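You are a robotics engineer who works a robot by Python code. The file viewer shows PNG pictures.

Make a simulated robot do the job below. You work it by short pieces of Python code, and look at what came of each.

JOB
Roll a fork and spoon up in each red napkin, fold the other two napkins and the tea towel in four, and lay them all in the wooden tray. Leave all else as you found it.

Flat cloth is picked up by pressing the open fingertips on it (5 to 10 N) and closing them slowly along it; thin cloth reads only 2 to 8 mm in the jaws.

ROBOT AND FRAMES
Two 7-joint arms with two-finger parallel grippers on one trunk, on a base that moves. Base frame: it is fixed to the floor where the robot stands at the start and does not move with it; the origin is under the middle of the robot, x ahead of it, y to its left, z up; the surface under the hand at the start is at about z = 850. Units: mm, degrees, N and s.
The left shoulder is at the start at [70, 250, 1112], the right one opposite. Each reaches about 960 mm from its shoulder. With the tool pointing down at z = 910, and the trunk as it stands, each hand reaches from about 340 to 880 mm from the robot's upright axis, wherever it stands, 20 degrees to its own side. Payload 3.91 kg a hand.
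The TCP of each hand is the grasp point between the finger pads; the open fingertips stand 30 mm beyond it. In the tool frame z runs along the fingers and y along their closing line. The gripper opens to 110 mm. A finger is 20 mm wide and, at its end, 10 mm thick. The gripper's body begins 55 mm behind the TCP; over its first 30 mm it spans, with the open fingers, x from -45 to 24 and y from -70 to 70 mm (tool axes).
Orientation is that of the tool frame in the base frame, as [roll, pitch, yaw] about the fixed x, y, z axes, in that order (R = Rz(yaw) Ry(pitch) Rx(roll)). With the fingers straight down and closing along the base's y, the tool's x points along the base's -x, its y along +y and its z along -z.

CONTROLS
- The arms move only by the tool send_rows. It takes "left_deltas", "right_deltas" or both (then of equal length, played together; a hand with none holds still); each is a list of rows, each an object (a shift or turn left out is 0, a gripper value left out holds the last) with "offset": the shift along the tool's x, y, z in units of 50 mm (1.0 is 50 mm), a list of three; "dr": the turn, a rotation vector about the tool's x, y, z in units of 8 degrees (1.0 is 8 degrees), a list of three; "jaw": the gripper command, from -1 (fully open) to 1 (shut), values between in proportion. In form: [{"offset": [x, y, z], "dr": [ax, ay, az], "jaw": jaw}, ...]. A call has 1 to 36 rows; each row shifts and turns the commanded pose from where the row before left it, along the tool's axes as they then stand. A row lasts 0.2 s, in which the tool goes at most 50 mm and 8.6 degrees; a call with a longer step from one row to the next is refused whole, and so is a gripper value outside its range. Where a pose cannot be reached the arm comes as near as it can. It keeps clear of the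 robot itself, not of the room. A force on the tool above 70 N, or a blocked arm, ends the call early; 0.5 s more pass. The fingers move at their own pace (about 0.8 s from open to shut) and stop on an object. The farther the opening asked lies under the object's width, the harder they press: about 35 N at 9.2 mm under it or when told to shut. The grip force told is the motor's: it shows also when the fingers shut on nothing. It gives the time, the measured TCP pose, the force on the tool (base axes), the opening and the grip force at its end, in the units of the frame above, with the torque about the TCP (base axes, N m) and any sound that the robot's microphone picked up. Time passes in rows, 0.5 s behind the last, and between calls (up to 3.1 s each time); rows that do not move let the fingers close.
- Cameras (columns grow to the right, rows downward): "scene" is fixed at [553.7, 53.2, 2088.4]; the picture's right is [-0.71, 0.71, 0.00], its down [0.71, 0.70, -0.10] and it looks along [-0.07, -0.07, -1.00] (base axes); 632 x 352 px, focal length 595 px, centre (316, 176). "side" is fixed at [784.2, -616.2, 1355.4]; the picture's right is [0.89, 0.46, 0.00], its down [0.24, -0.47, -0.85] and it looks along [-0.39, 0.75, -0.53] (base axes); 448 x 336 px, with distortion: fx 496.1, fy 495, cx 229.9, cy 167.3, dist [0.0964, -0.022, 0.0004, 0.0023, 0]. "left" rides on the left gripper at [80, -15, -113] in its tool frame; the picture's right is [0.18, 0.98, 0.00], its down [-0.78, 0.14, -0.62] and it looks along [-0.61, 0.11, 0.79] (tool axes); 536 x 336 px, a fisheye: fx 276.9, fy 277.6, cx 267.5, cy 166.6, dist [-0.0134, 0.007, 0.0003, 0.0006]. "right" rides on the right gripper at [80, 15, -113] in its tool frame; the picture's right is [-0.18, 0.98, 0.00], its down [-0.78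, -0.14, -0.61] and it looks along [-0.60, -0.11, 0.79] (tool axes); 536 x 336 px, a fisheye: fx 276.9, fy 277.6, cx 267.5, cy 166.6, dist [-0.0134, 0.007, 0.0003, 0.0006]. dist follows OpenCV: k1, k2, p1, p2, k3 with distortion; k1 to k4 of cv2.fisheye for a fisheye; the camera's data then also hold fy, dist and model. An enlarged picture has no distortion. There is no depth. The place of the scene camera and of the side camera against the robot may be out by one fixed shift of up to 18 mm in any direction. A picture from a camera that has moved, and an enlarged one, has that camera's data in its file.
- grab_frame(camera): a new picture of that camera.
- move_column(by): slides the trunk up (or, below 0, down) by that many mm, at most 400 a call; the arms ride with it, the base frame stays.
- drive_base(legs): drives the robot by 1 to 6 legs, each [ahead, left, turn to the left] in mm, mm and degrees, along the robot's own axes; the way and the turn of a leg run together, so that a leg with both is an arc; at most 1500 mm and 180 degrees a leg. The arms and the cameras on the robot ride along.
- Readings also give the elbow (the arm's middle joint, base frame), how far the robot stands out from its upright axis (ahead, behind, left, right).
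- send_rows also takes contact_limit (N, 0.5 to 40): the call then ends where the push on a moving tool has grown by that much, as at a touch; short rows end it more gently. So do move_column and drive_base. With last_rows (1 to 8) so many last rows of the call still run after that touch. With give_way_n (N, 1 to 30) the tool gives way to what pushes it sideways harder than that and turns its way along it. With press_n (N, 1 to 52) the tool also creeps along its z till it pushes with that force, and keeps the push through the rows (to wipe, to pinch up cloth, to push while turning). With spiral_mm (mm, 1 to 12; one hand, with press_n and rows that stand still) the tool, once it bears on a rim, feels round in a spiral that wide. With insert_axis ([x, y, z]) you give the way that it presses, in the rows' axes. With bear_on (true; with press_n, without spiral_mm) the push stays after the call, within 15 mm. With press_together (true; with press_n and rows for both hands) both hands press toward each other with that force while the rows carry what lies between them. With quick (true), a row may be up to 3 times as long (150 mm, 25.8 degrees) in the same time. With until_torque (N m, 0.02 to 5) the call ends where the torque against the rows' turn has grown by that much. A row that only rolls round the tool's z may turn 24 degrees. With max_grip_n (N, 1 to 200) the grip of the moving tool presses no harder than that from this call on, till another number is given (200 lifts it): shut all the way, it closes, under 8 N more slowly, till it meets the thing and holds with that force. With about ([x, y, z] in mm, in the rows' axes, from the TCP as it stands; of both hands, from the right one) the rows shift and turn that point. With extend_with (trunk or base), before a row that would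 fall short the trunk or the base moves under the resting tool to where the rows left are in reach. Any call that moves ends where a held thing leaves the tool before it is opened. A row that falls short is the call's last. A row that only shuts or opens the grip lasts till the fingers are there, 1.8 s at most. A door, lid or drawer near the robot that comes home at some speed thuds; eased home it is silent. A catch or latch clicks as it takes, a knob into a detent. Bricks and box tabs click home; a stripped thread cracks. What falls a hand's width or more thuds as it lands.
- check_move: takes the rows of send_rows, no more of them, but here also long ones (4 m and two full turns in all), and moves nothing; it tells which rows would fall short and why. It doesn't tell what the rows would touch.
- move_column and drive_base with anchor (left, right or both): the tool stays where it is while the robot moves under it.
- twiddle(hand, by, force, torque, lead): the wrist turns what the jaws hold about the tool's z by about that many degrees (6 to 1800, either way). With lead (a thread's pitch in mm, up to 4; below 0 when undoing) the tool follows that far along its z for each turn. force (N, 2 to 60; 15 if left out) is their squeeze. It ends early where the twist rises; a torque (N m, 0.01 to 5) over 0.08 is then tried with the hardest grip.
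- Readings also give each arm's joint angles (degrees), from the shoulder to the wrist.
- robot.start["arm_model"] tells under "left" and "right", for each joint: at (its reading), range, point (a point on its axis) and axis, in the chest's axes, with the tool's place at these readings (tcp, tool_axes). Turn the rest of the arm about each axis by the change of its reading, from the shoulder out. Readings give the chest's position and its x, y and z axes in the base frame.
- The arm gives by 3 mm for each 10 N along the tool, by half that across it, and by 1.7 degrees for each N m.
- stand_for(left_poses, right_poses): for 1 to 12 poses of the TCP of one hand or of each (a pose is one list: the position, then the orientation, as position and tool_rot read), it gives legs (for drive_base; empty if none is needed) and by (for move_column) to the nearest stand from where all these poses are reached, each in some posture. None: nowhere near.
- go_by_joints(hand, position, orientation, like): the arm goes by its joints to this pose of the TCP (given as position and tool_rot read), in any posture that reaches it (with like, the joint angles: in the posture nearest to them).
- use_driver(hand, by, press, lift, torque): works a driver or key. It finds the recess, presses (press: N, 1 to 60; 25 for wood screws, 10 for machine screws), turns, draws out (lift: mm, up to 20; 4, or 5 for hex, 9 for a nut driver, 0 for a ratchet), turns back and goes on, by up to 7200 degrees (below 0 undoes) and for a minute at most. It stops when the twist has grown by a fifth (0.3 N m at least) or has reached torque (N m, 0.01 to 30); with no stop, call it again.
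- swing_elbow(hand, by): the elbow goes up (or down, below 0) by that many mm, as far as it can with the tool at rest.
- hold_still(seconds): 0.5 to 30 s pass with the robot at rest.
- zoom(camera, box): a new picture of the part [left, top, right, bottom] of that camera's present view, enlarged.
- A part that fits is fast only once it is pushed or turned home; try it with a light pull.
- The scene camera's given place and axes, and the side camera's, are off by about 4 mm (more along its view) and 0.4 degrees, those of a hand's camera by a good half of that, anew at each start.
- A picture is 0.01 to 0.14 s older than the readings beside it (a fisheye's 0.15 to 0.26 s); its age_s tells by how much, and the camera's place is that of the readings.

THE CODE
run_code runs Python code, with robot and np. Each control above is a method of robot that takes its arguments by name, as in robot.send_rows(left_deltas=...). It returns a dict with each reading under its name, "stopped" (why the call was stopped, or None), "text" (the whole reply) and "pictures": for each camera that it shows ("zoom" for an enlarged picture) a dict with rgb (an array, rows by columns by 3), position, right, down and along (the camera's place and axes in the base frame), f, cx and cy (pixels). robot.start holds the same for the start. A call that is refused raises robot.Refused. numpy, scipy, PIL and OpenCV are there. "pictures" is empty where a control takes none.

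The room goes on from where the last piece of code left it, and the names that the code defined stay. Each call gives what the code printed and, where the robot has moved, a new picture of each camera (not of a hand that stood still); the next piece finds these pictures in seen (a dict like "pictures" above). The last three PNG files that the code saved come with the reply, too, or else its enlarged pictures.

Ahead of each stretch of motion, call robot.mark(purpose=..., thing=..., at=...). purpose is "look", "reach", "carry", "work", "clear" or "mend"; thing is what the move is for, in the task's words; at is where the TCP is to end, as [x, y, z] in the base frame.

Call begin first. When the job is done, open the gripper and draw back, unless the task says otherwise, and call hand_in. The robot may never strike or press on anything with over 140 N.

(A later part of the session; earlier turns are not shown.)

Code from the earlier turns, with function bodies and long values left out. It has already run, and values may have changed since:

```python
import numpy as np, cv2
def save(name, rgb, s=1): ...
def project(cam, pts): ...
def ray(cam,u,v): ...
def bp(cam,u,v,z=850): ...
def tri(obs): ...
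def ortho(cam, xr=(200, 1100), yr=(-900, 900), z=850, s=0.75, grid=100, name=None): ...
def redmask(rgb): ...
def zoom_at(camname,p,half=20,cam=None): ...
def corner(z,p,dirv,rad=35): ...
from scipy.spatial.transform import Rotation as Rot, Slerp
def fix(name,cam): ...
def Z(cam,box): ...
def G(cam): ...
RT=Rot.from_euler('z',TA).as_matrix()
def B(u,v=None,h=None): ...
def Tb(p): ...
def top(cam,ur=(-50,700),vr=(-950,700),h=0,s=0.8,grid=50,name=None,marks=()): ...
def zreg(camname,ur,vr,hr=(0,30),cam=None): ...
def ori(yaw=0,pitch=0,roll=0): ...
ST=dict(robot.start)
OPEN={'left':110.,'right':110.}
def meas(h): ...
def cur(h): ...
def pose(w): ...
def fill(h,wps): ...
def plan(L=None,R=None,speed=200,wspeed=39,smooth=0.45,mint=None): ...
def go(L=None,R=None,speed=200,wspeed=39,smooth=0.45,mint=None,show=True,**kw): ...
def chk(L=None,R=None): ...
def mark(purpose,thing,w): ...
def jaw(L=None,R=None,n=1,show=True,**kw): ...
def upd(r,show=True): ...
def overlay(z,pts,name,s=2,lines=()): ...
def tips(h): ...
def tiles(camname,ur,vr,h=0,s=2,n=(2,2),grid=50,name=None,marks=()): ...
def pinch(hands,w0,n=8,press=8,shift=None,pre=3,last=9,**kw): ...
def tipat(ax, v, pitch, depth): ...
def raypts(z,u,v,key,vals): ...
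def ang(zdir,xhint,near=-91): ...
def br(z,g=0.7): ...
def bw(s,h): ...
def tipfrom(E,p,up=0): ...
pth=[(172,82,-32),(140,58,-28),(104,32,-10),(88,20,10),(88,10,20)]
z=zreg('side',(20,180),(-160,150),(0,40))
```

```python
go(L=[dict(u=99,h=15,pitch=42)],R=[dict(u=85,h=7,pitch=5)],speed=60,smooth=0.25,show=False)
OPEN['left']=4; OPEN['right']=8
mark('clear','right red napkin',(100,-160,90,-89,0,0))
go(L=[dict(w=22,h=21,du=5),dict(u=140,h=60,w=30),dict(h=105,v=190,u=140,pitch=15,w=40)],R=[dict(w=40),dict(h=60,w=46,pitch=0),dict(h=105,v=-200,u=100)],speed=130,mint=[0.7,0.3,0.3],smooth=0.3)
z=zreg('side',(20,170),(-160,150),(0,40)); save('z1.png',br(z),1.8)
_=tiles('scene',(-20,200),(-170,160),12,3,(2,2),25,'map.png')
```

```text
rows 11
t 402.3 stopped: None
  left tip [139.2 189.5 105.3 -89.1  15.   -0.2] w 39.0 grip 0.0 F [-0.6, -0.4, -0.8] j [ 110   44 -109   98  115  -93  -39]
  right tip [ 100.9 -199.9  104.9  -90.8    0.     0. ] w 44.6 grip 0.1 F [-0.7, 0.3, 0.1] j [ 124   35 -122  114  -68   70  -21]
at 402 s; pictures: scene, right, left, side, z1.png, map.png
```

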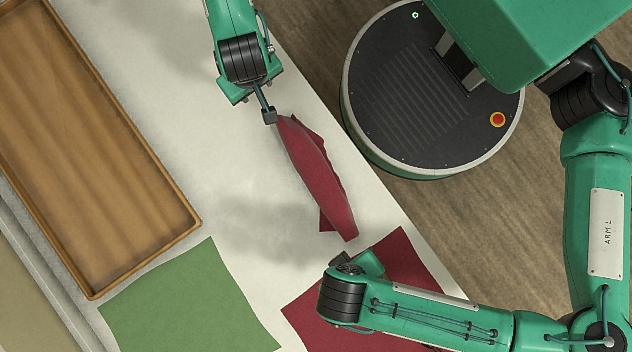

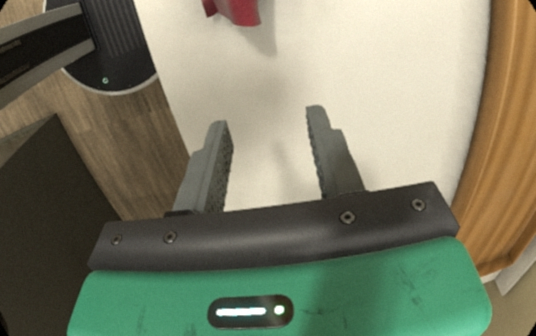

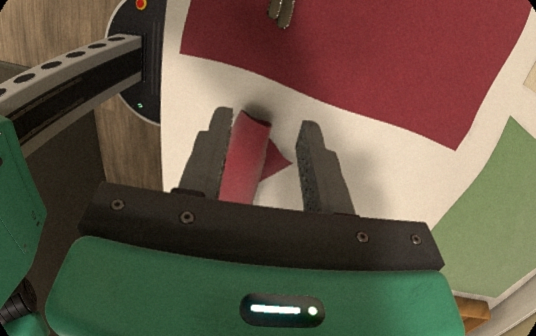

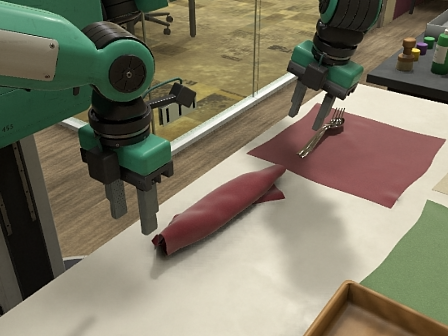

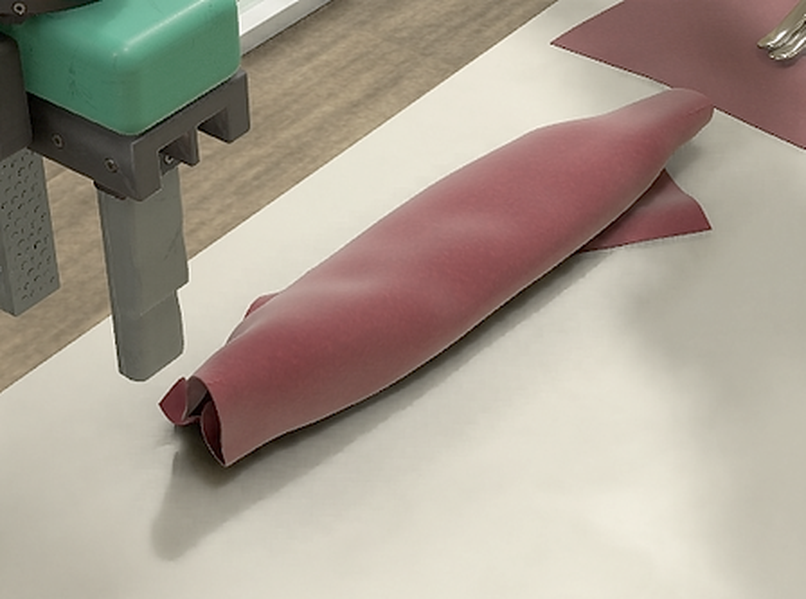

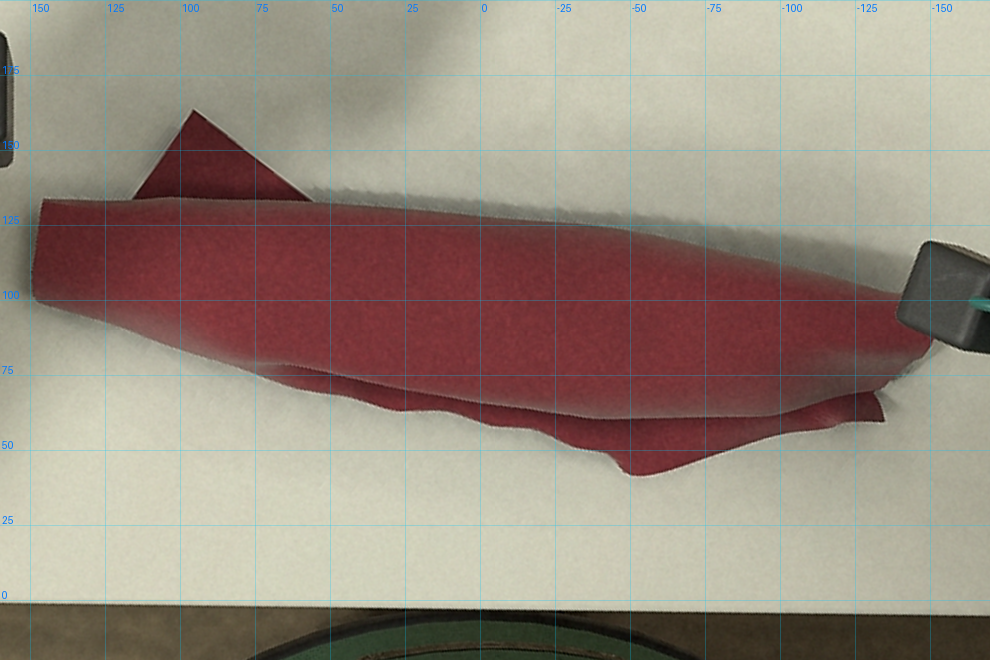

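```python
S=G('side')
for px in[(368,78),(447,95),(405,45),(440,45),(340,80)]:
    print(px,[Tb(bp(S,*px,z)).round(0).tolist() for z in(750,850,950)])
print(ST['stands out'],ST['robot x, y, heading'],ST['left_elbow'],ST['right_elbow'])
_=tiles('side',(-20,360),(140,540),2,2.5,(2,2),50,'map.png')
_=tiles('scene',(-20,200),(140,540),6,2.5,(2,2),50,'map2.png')
```

```text
(368, 78) [[-24.0, 947.0, -100.0], [62.0, 702.0, 0.0], [148.0, 457.0, 100.0]]
(447, 95) [[215.0, 948.0, -100.0], [261.0, 703.0, 0.0], [308.0, 458.0, 100.0]]
(405, 45) [[-40.0, 1326.0, -100.0], [48.0, 1019.0, 0.0], [137.0, 711.0, 100.0]]
(440, 45) [[64.0, 1393.0, -100.0], [135.0, 1074.0, 0.0], [207.0, 756.0, 100.0]]
(340, 80) [[-89.0, 882.0, -100.0], [7.0, 648.0, 0.0], [104.0, 414.0, 100.0]]
[670.0, 290.0, 600.0, 550.0] [-41.2, 3.2, -7.7] [381.1, 464.0, 1207.8] [247.2, -506.1, 1294.0]
at 402 s; pictures: map.png, map2.png
```

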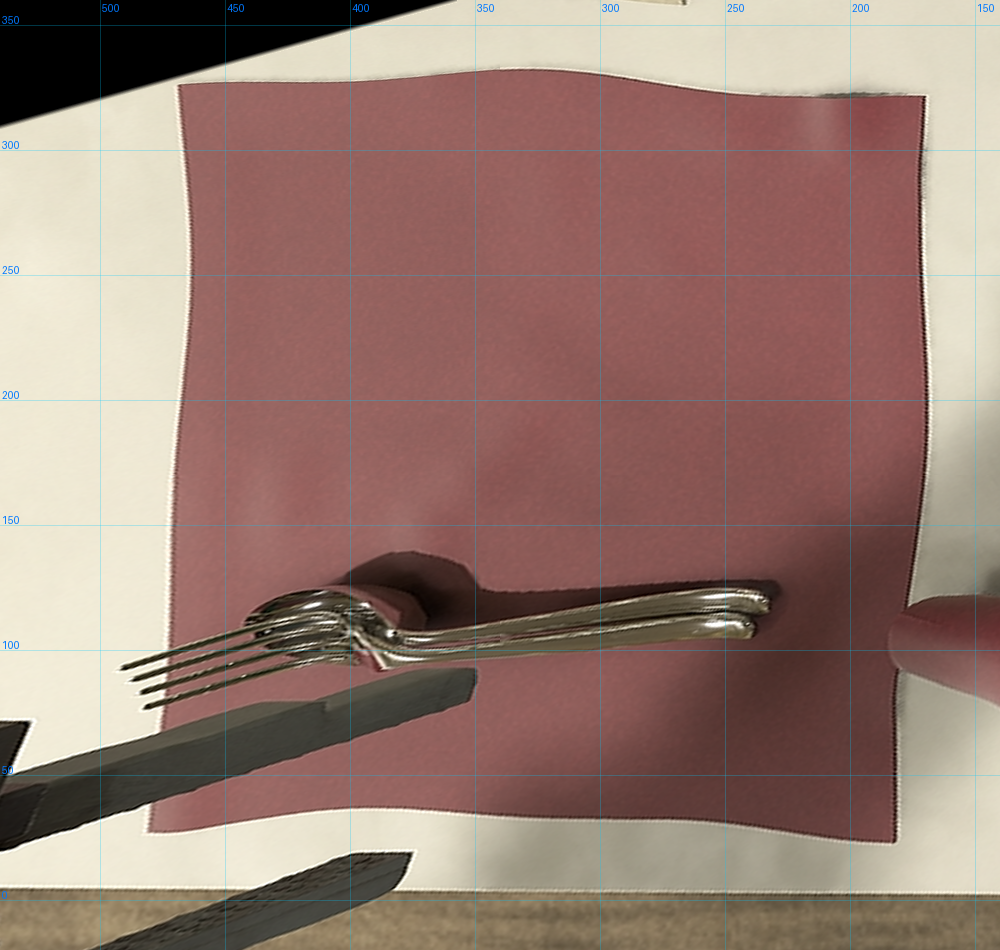

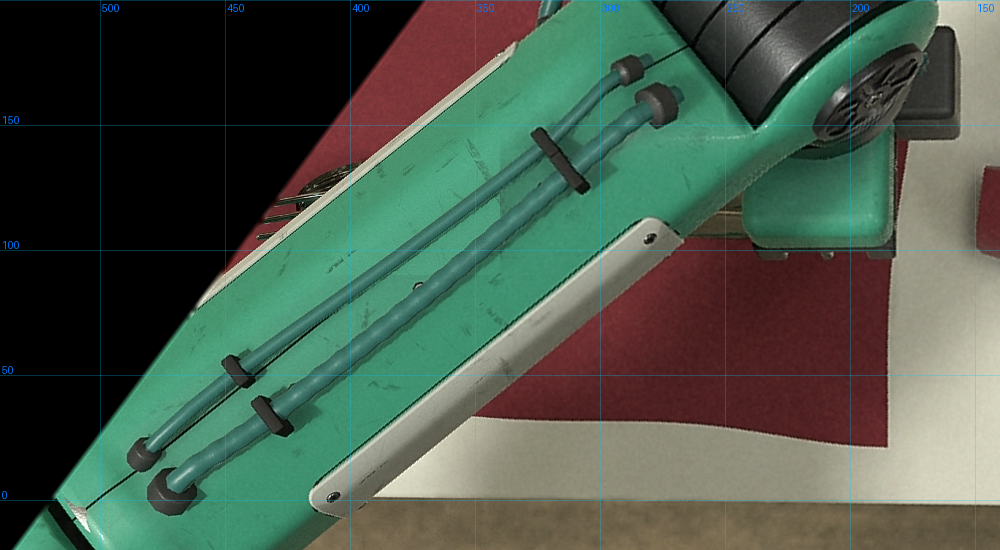

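```python
mark('reach','left red napkin',(45,452,25,0,-22,0))
r=upd(robot.drive_base(legs=[[-11,378,-0.6]]))
print(ST['robot x, y, heading'], Tb([*ST['robot x, y, heading'][:2],850]))
Lw=[dict(u=70,v=480,h=80,yaw=-30,pitch=-12,w=53),dict(u=48,v=450,h=28,yaw=0,pitch=-22,roll=0)]
Rw=[dict(u=60,v=205,h=80,yaw=-30,pitch=-15,w=53),dict(u=42,v=215,h=28,yaw=0,pitch=-22,roll=0)]
r=chk(Lw,Rw)
if 'every row' in r['text']:
    go(L=Lw,R=Rw,speed=160)
    a=top(G('left'),(0,150),(380,520),0,4,25,marks=tips('left')); b=top(G('right'),(0,150),(150,290),0,4,25,marks=tips('right')); save('t.png',np.hstack([a,b]))
    _=tiles('scene',(-20,200),(140,540),6,2.5,(2,2),25,'map2.png')
```

```text
t 405.1 stopped: None
  left tip [128.7 573.4 105.5 -89.5  15.1  -0.1] w 39.0 grip 0.2 F [-0.1, -0.2, -0.9] j [ 110   44 -109   98  115  -93  -39]
  right tip [ 87.3 184.  105.3 -91.2   0.   -0.1] w 44.6 grip 0.2 F [-0.8, 0.3, 0.3] j [ 124   35 -122  114  -68   70  -21]
[1.1, 386.0, -8.8] [-423.7  328.3    0. ]
every row is in reach
rows 15
t 408.6 stopped: None
  left tip [ 48.1 449.2  27.8   0.2 -22.    0.1] w 52.0 grip 0.0 F [-0.5, 0.0, 1.2] j [ 110   35 -116  134   69  -72  103]
  right tip [ 41.8 214.2  28.    0.1 -22.1   0. ] w 53.6 grip 0.0 F [0.0, 0.2, -0.1] j [ 119   29 -126  134 -110   63  -72]
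at 409 s; pictures: scene, right, left, side, t.png, map2.png
```

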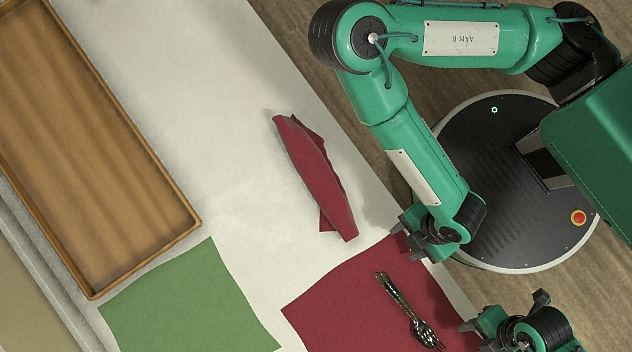

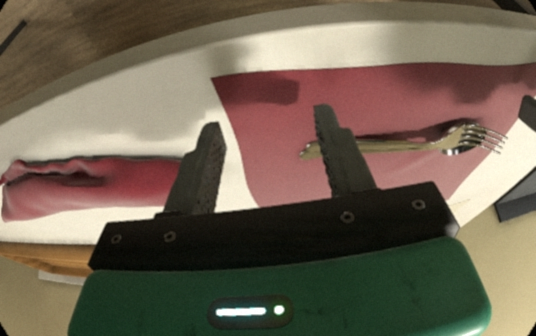

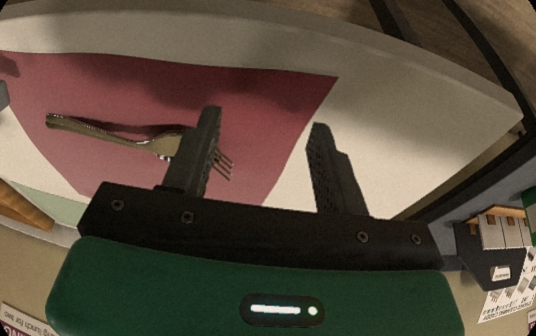

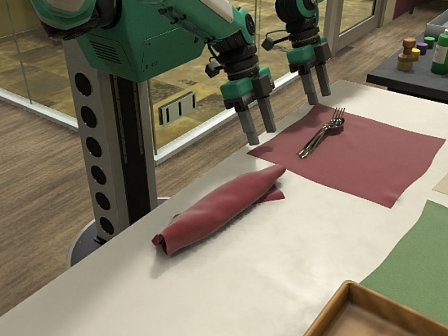

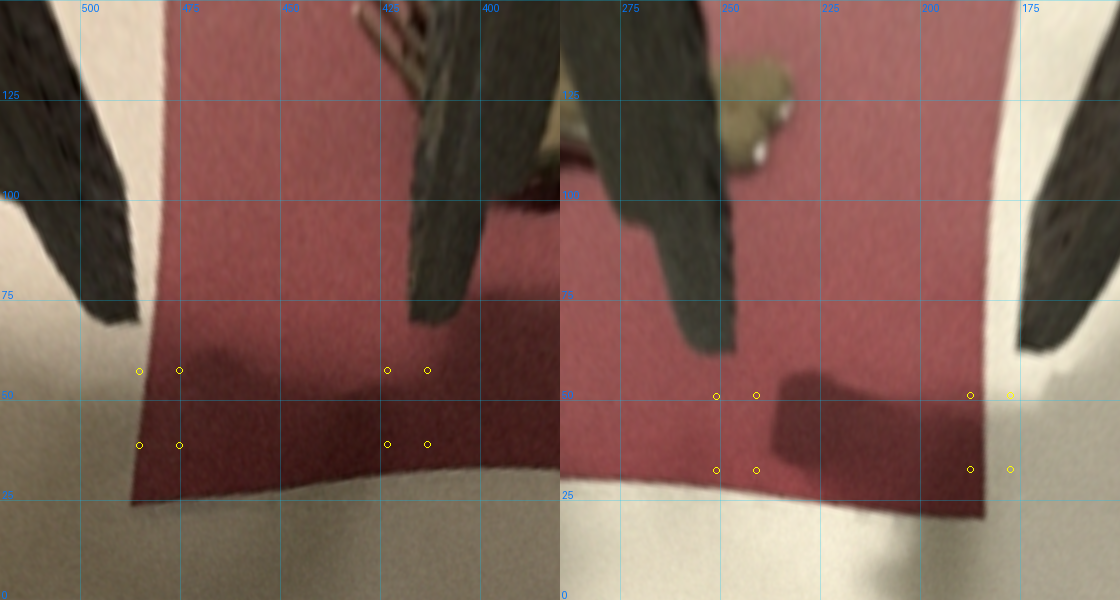

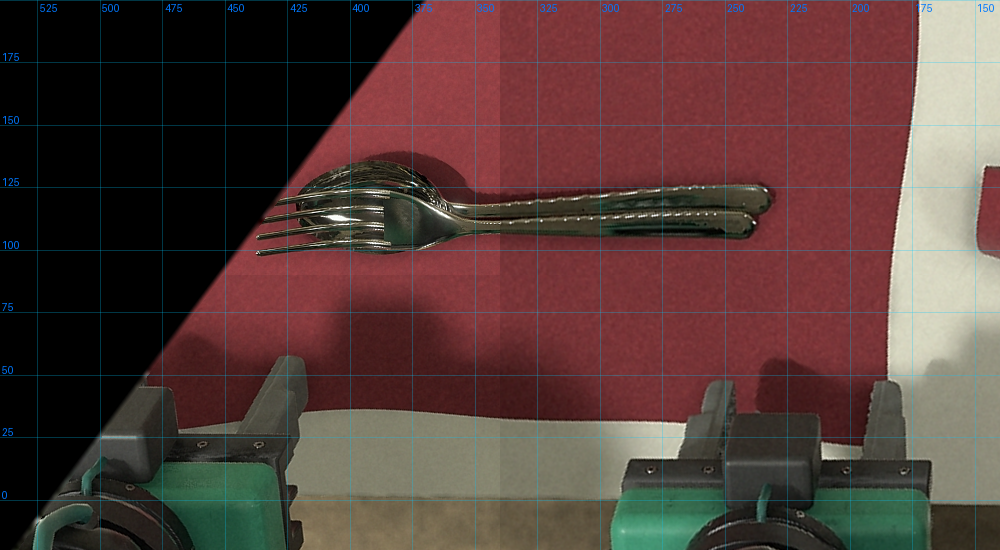

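```python
go(L=[dict(u=43,v=452,h=5,yaw=6,w=53)],R=[dict(u=38.5,v=216.5,h=4,yaw=-6,w=53)],speed=60,smooth=0.25,show=False)
pinch(['left','right'],53,n=8,press=8,pre=3,shift={'left':(0,-12),'right':(0,12)},max_grip_n=25)
z=zreg('side',(0,160),(170,500),(0,40)); save('z1.png',br(z),1.8)
```

```text
t 417.1 stopped: None
  left tip [ 45.3 439.8   3.    5.7 -22.2   0.1] w 0.4 grip 0.1 F [-1.6, 0.1, 9.6] j [ 106   33 -117  133   64  -72  111]
  right tip [ 39.4 229.    3.5  -6.3 -22.1  -0.1] w 2.0 grip 20.6 F [-0.1, 1.0, 7.5] j [ 115   26 -126  133 -113   64  -62]
at 417 s; pictures: scene, right, left, side, z1.png
```

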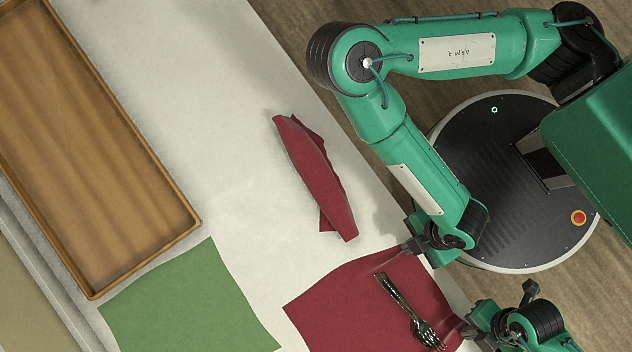

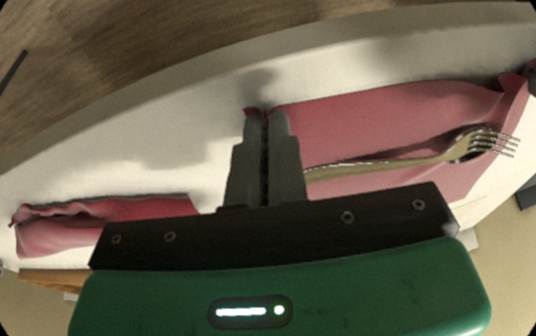

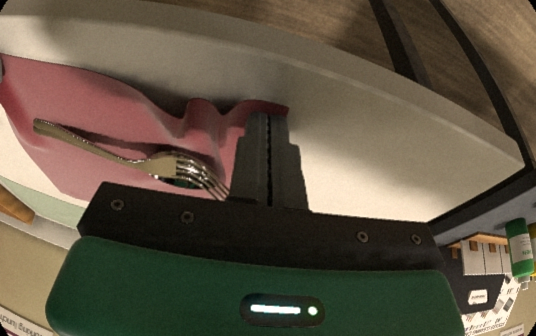

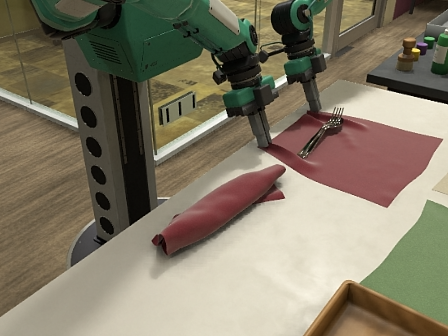

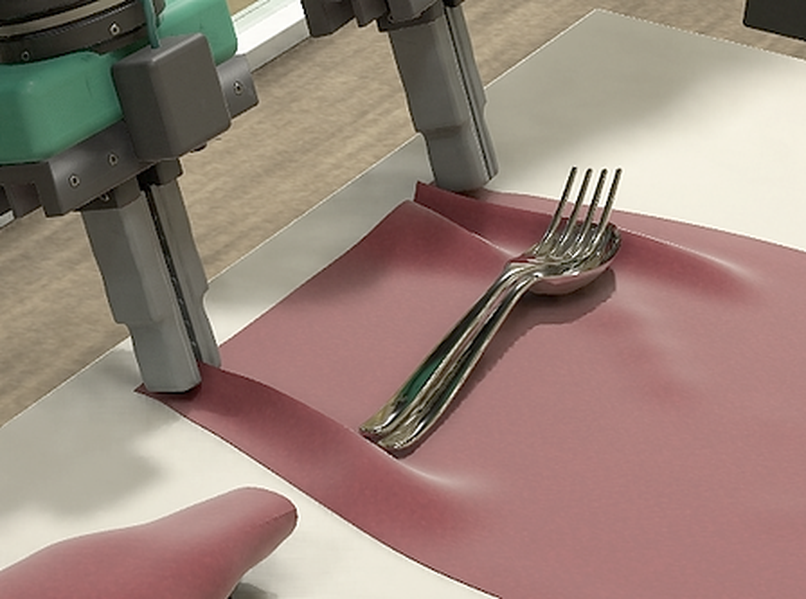

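```python
z=Z('left',(130,60,330,215)); overlay(dict(z,rgb=br(z,0.55)),tips('left'),'z.png',1.6)
t=top(dict(z,rgb=br(z,0.55)),(0,130),(350,490),0,6,25,'t.png',marks=tips('left'))
_=tiles('scene',(0,200),(170,490),6,3,(2,2),25,'map2.png')
```

```text
at 417 s; pictures: z.png, t.png, map2.png
```

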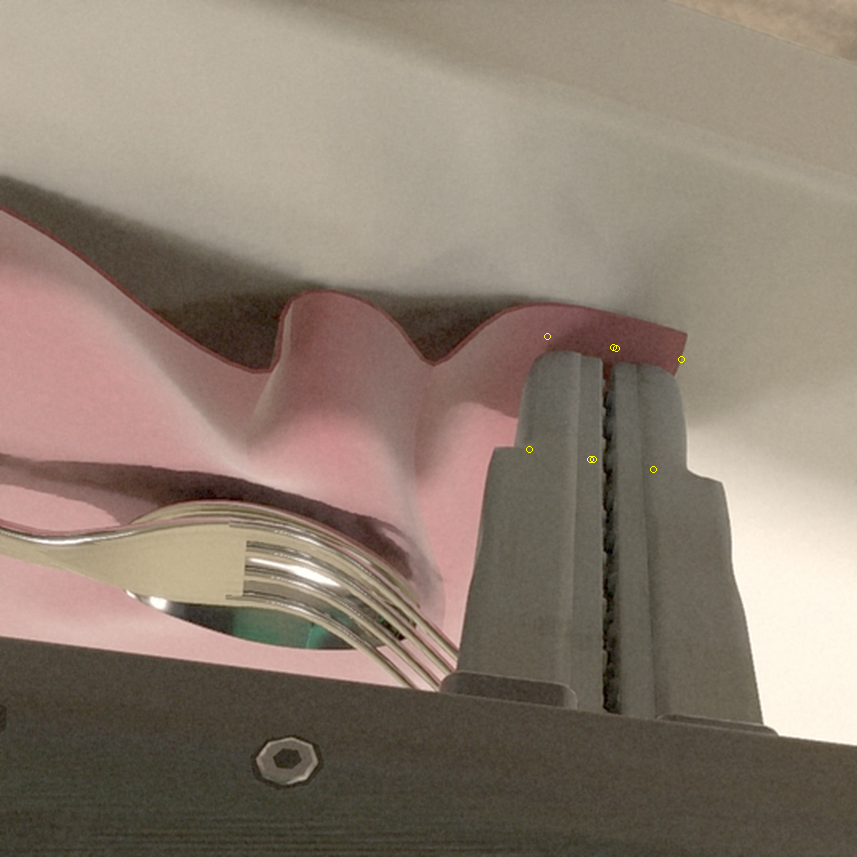

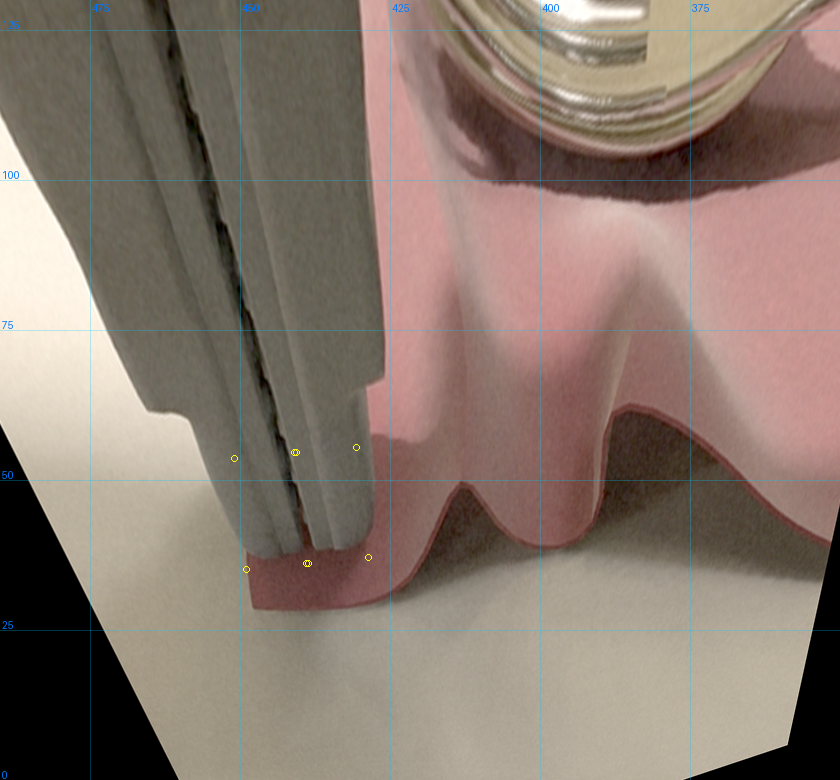

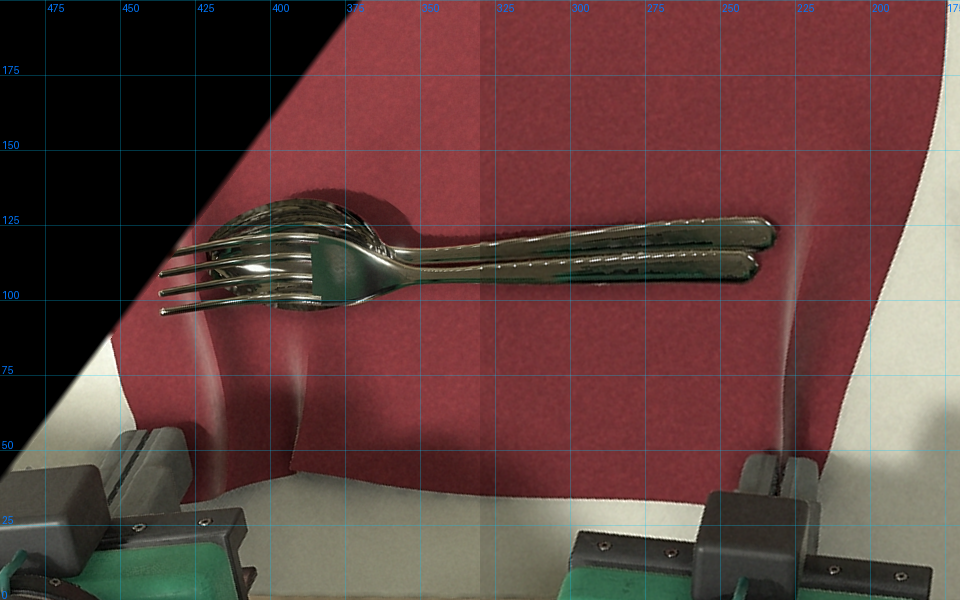

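```python
mark('mend','left red napkin',(44,452,3,6,-22,0))
p,R=meas('left'); d=R.T@(RT@np.array([-1.2,12,0.]))
n=6
rows=[{'offset':(d/n/50).tolist(),'jaw':float(1-(53*(i+1)/n)/55)} for i in range(n)]+[{'offset':[0,0,0]}]*3
r=upd(robot.send_rows(left_deltas=rows,press_n=8,bear_on=True)); OPEN['left']=53
def mom(h):
    p,R=meas(h); F=np.array(ST.get(h+'_mean force',ST[h+'_ft_force'])); M=np.array(ST[h+'_moment'])
    return (R.T@F).round(2),(R.T@M).round(3)
print(mom('left'),mom('right'))
z=Z('left',(130,60,350,215)); overlay(dict(z,rgb=br(z,0.55)),tips('left'),'z.png',1.6)
```

```text
t 419.1 stopped: None
  left tip [ 44.  451.6   3.9   5.8 -22.4   0.4] w 52.4 grip 0.1 F [-0.2, -1.7, 9.2] j [ 106   35 -118  134   64  -72  110]
  right tip [ 39.5 229.    3.5  -6.3 -22.   -0. ] w 2.0 grip 20.9 F [-0.4, 1.3, 7.9] j [ 115   26 -126  133 -113   64  -62]
(array([-3.3, -2.1, -8.6]), array([-0.2, -0. ,  0.1])) (array([-2.1,  1.5, -7.6]), array([ 0.,  0., -0.]))
at 419 s; pictures: scene, left, side, z.png
```

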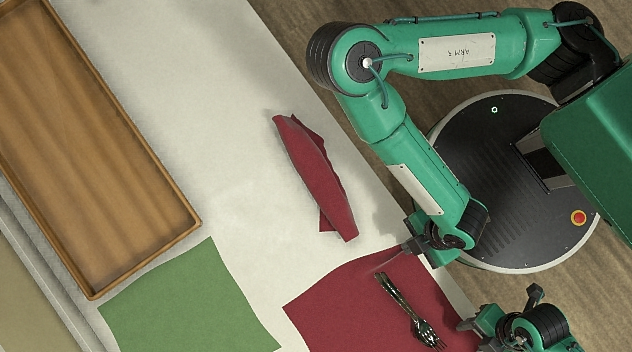

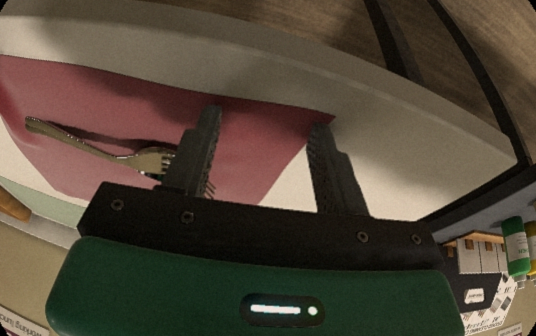

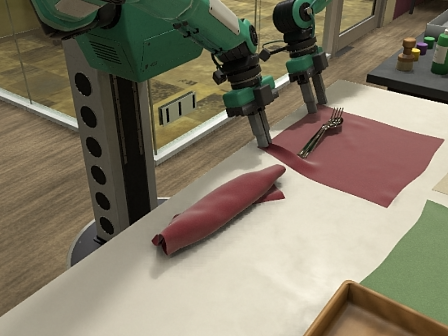

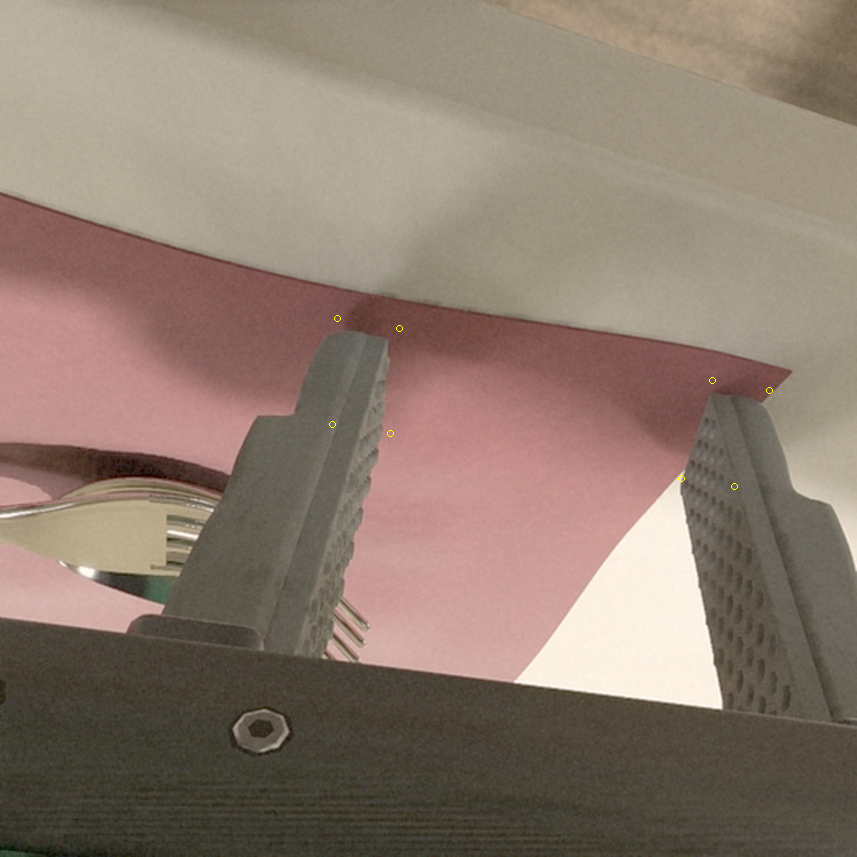

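```python
def lean(yaw,p,side=0):
    # hand turned by yaw about the vertical, then leaned by p about its own (level) closing line
    a=np.radians(p); Rz=Rot.from_euler('z',yaw,degrees=True).as_matrix()
    return ang(Rz@np.array([-np.sin(a),0,-np.cos(a)]),Rz@np.array([-np.cos(a),0,np.sin(a)]),near=yaw)
print(lean(6,-22),lean(-90,20))
go(L=[dict(lean(6,-22),h=2.5)],speed=20,smooth=0.1,show=False)
print(mom('left'))
pinch(['left'],53,n=8,press=8,pre=2,shift={'left':(1,-12)},max_grip_n=25)
z=zreg('side',(0,160),(170,500),(0,40)); save('z1.png',br(z),1.8)
```

```text
{'yaw': np.float64(5.565953170338257), 'pitch': np.float64(-21.89089925974612), 'roll': np.float64(2.2441075129364054)} {'yaw': np.float64(-89.99999999999999), 'pitch': np.float64(0.0), 'roll': np.float64(20.000000000000004)}
(array([-3.3, -1.8, -8.7]), array([-0.2,  0. ,  0.1]))
t 422.7 stopped: None
  left tip [ 44.8 438.2   4.3   5.5 -22.1   1.5] w 4.5 grip 21.9 F [0.0, -3.5, 9.7] j [ 106   32 -116  132   66  -74  111]
  right tip [ 39.4 229.9   3.6  -6.3 -22.1   0. ] w 2.1 grip 22.0 F [-0.4, 2.5, 10.2] j [ 115   26 -126  133 -113   64  -62]
at 423 s; pictures: scene, left, side, z1.png
```

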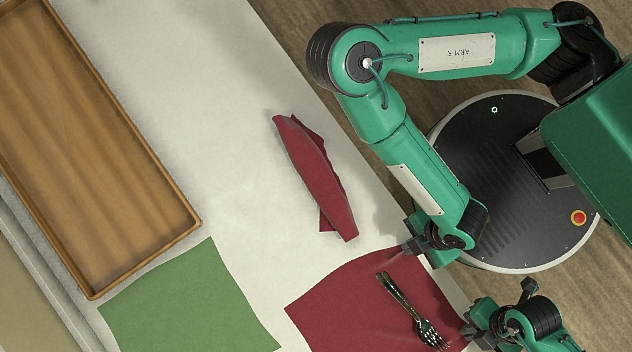

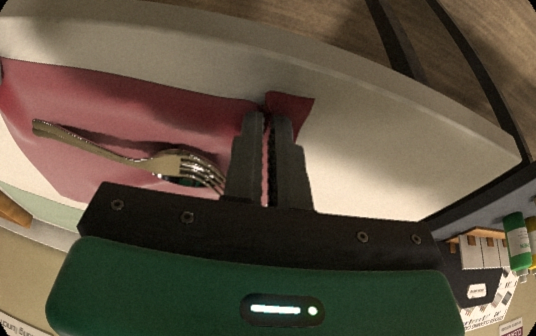

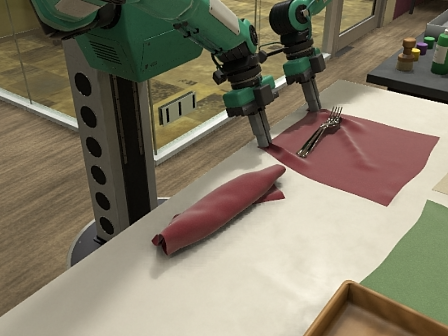

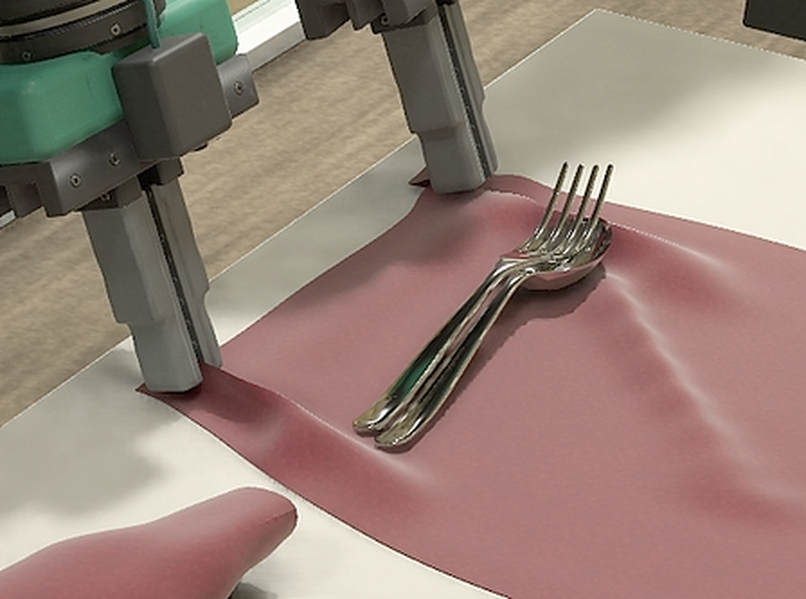

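```python
z=Z('left',(150,60,350,215)); overlay(dict(z,rgb=br(z,0.55)),tips('left'),'z.png',1.6)
_=tiles('scene',(0,340),(150,490),6,3,(2,2),25,'map2.png')
```

```text
at 423 s; pictures: z.png, map2.png
```

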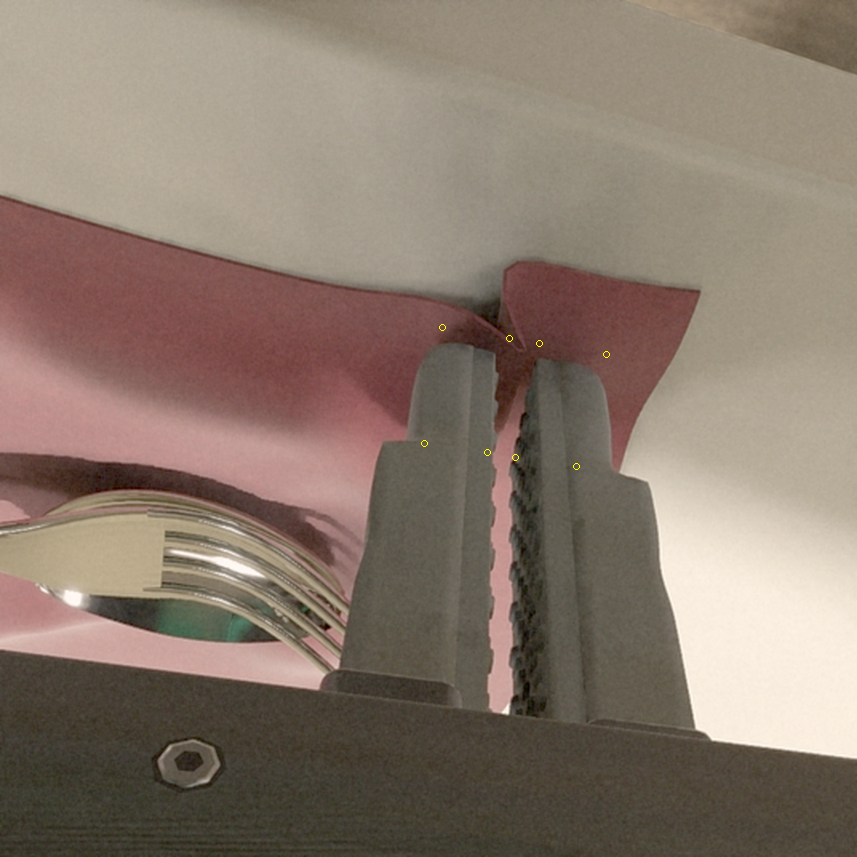

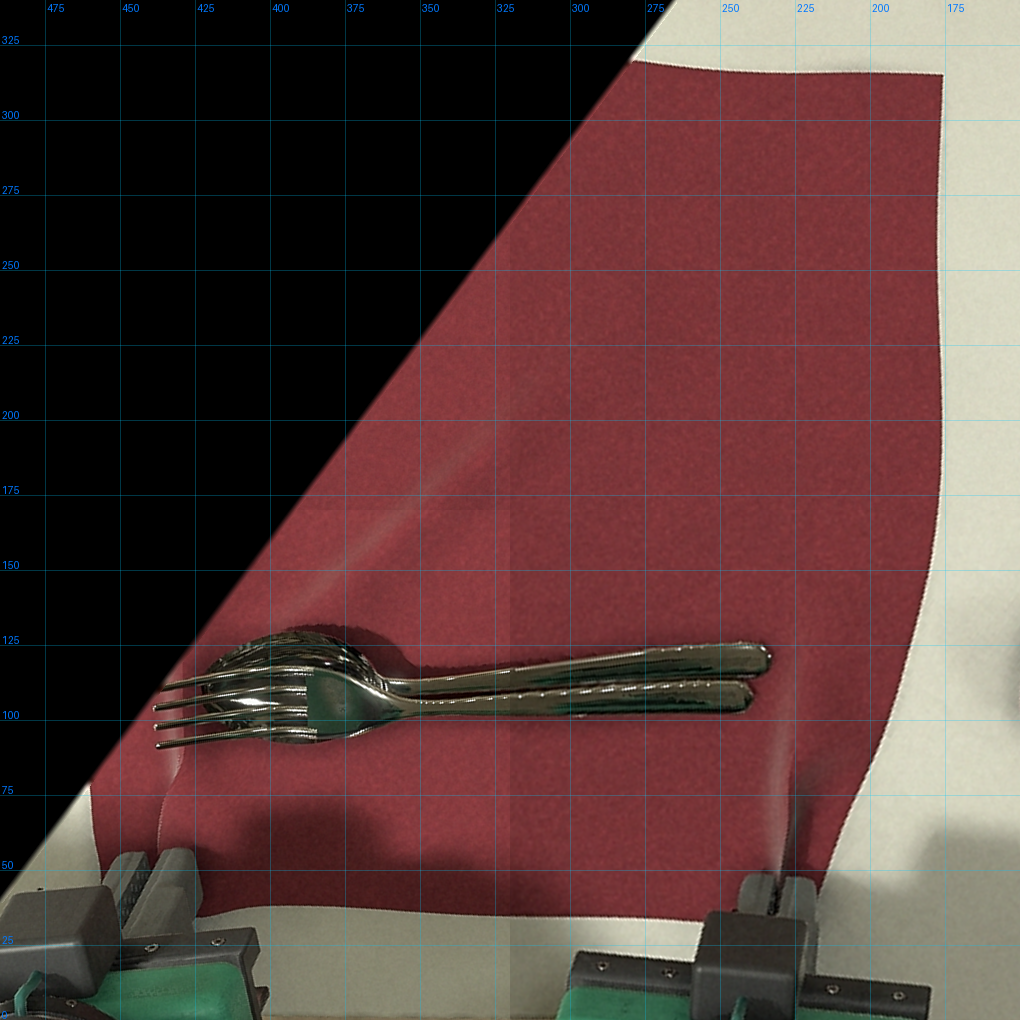

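```python
Lw=[dict(tipfrom(E,p),v=v,yaw=y,roll=0) for E,p,v,y in [((60,22),-12,440,3),((74,36),4,443,0),((91,43),22,446,0),((104,41),37,448,0),((114,34),45,449,0)]]
Rw=[dict(tipfrom(E,p),v=v,yaw=y,roll=0) for E,p,v,y in [((56,26),-12,234,-3),((74,44),4,237,0),((98,52),22,240,0),((122,42),37,243,0),((138,22),45,244,0)]]
r=chk(L=Lw,R=Rw)
if 'every row' in r['text']:
    mark('work','left red napkin',(107,449,41,0,45,0))
    go(L=Lw,R=Rw,speed=100)
    z=zreg('side',(60,200),(170,500),(0,50)); save('z1.png',br(z),1.8)
    _=tiles('scene',(40,240),(150,490),10,3,(2,2),25,'map2.png')
```

```text
every row is in reach
rows 12
t 425.6 stopped: None
  left tip [106.7 449.3  36.2   0.4  45.4  -0. ] w 1.7 grip 21.0 F [-0.8, -4.9, -1.7] j [  95   23 -108   77  133 -104   52]
  right tip [131.1 244.9  24.8   0.2  45.1  -0.1] w 2.1 grip 22.4 F [-2.2, 4.1, 2.3] j [  97   15 -115   68  -42  102 -133]
at 426 s; pictures: scene, right, left, side, z1.png, map2.png
```

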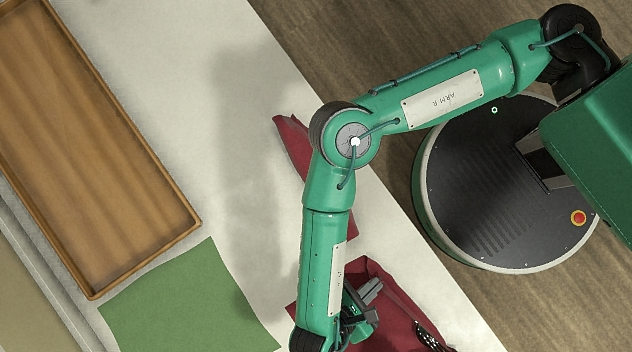

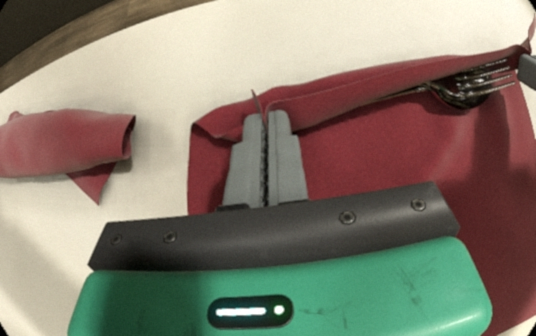

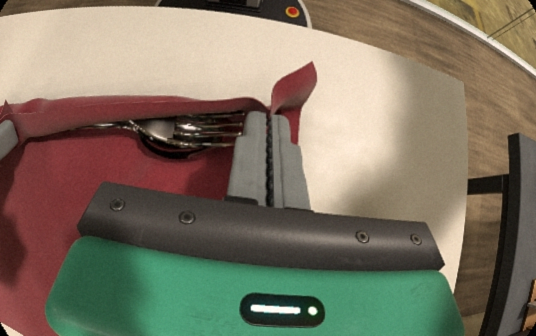

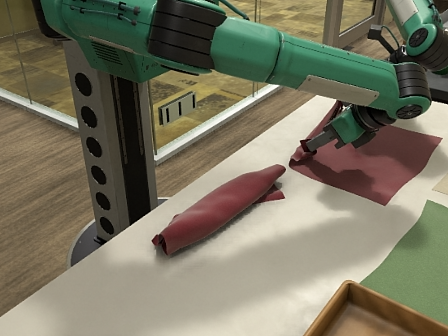

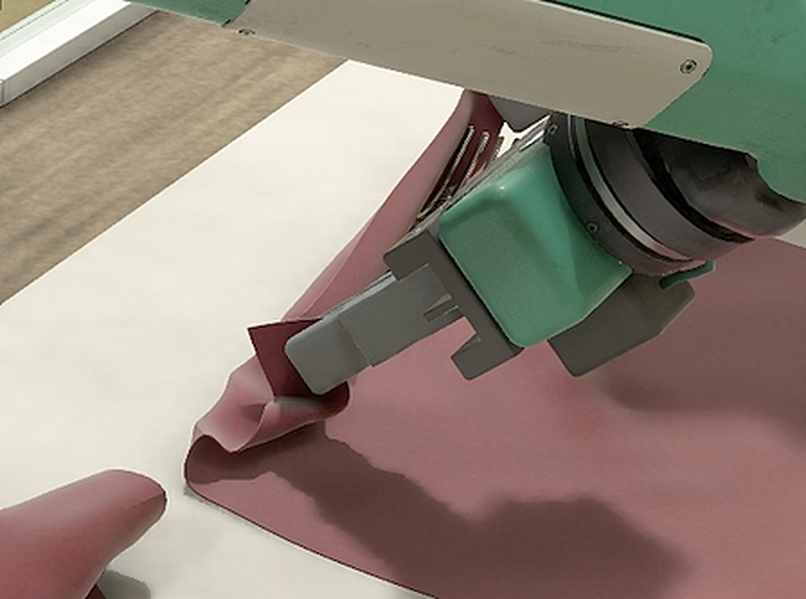

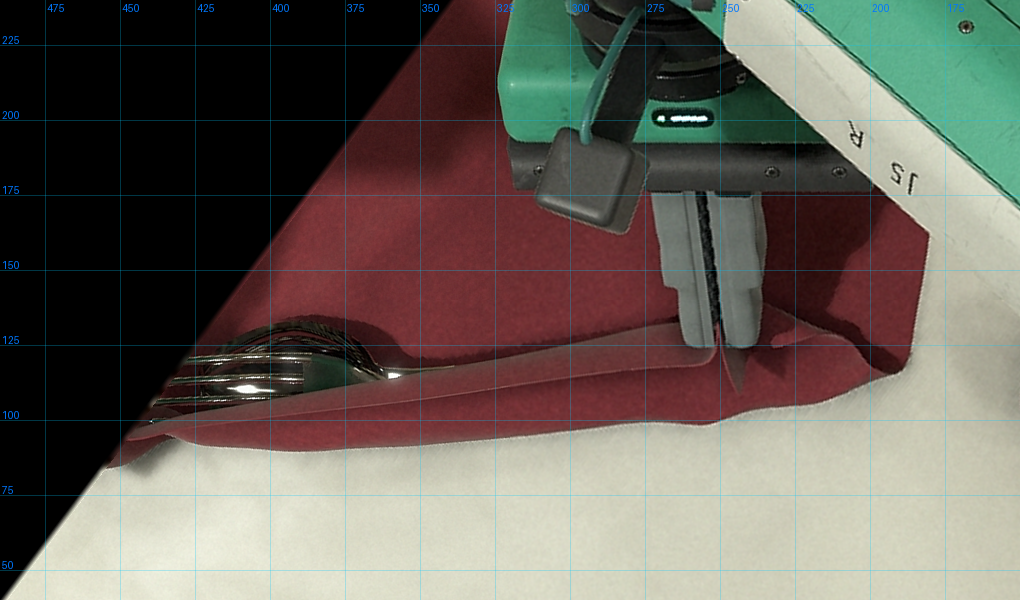

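```python
go(L=[dict(u=120,h=34,v=450),dict(u=134,h=25,v=450)],R=[dict(u=134,h=23,v=248),dict(u=137,h=21)],speed=50,smooth=0.25)
z=Z('left',(60,40,350,215)); save('z.png',br(z,0.6),1.6)
_=tiles('scene',(40,240),(150,490),10,3,(2,2),25,'map2.png')
```

```text
rows 5
t 427.1 stopped: None
  left tip [133.5 450.3  24.9   0.4  45.5  -0.1] w 1.6 grip 20.0 F [-1.0, -4.3, -1.7] j [  93   21 -108   70  132 -106   48]
  right tip [136.8 246.9  21.6   0.2  45.3  -0. ] w 2.1 grip 21.9 F [-1.6, 2.7, 1.9] j [  96   14 -115   66  -42  103 -134]
at 427 s; pictures: scene, right, left, side, z.png, map2.png
```

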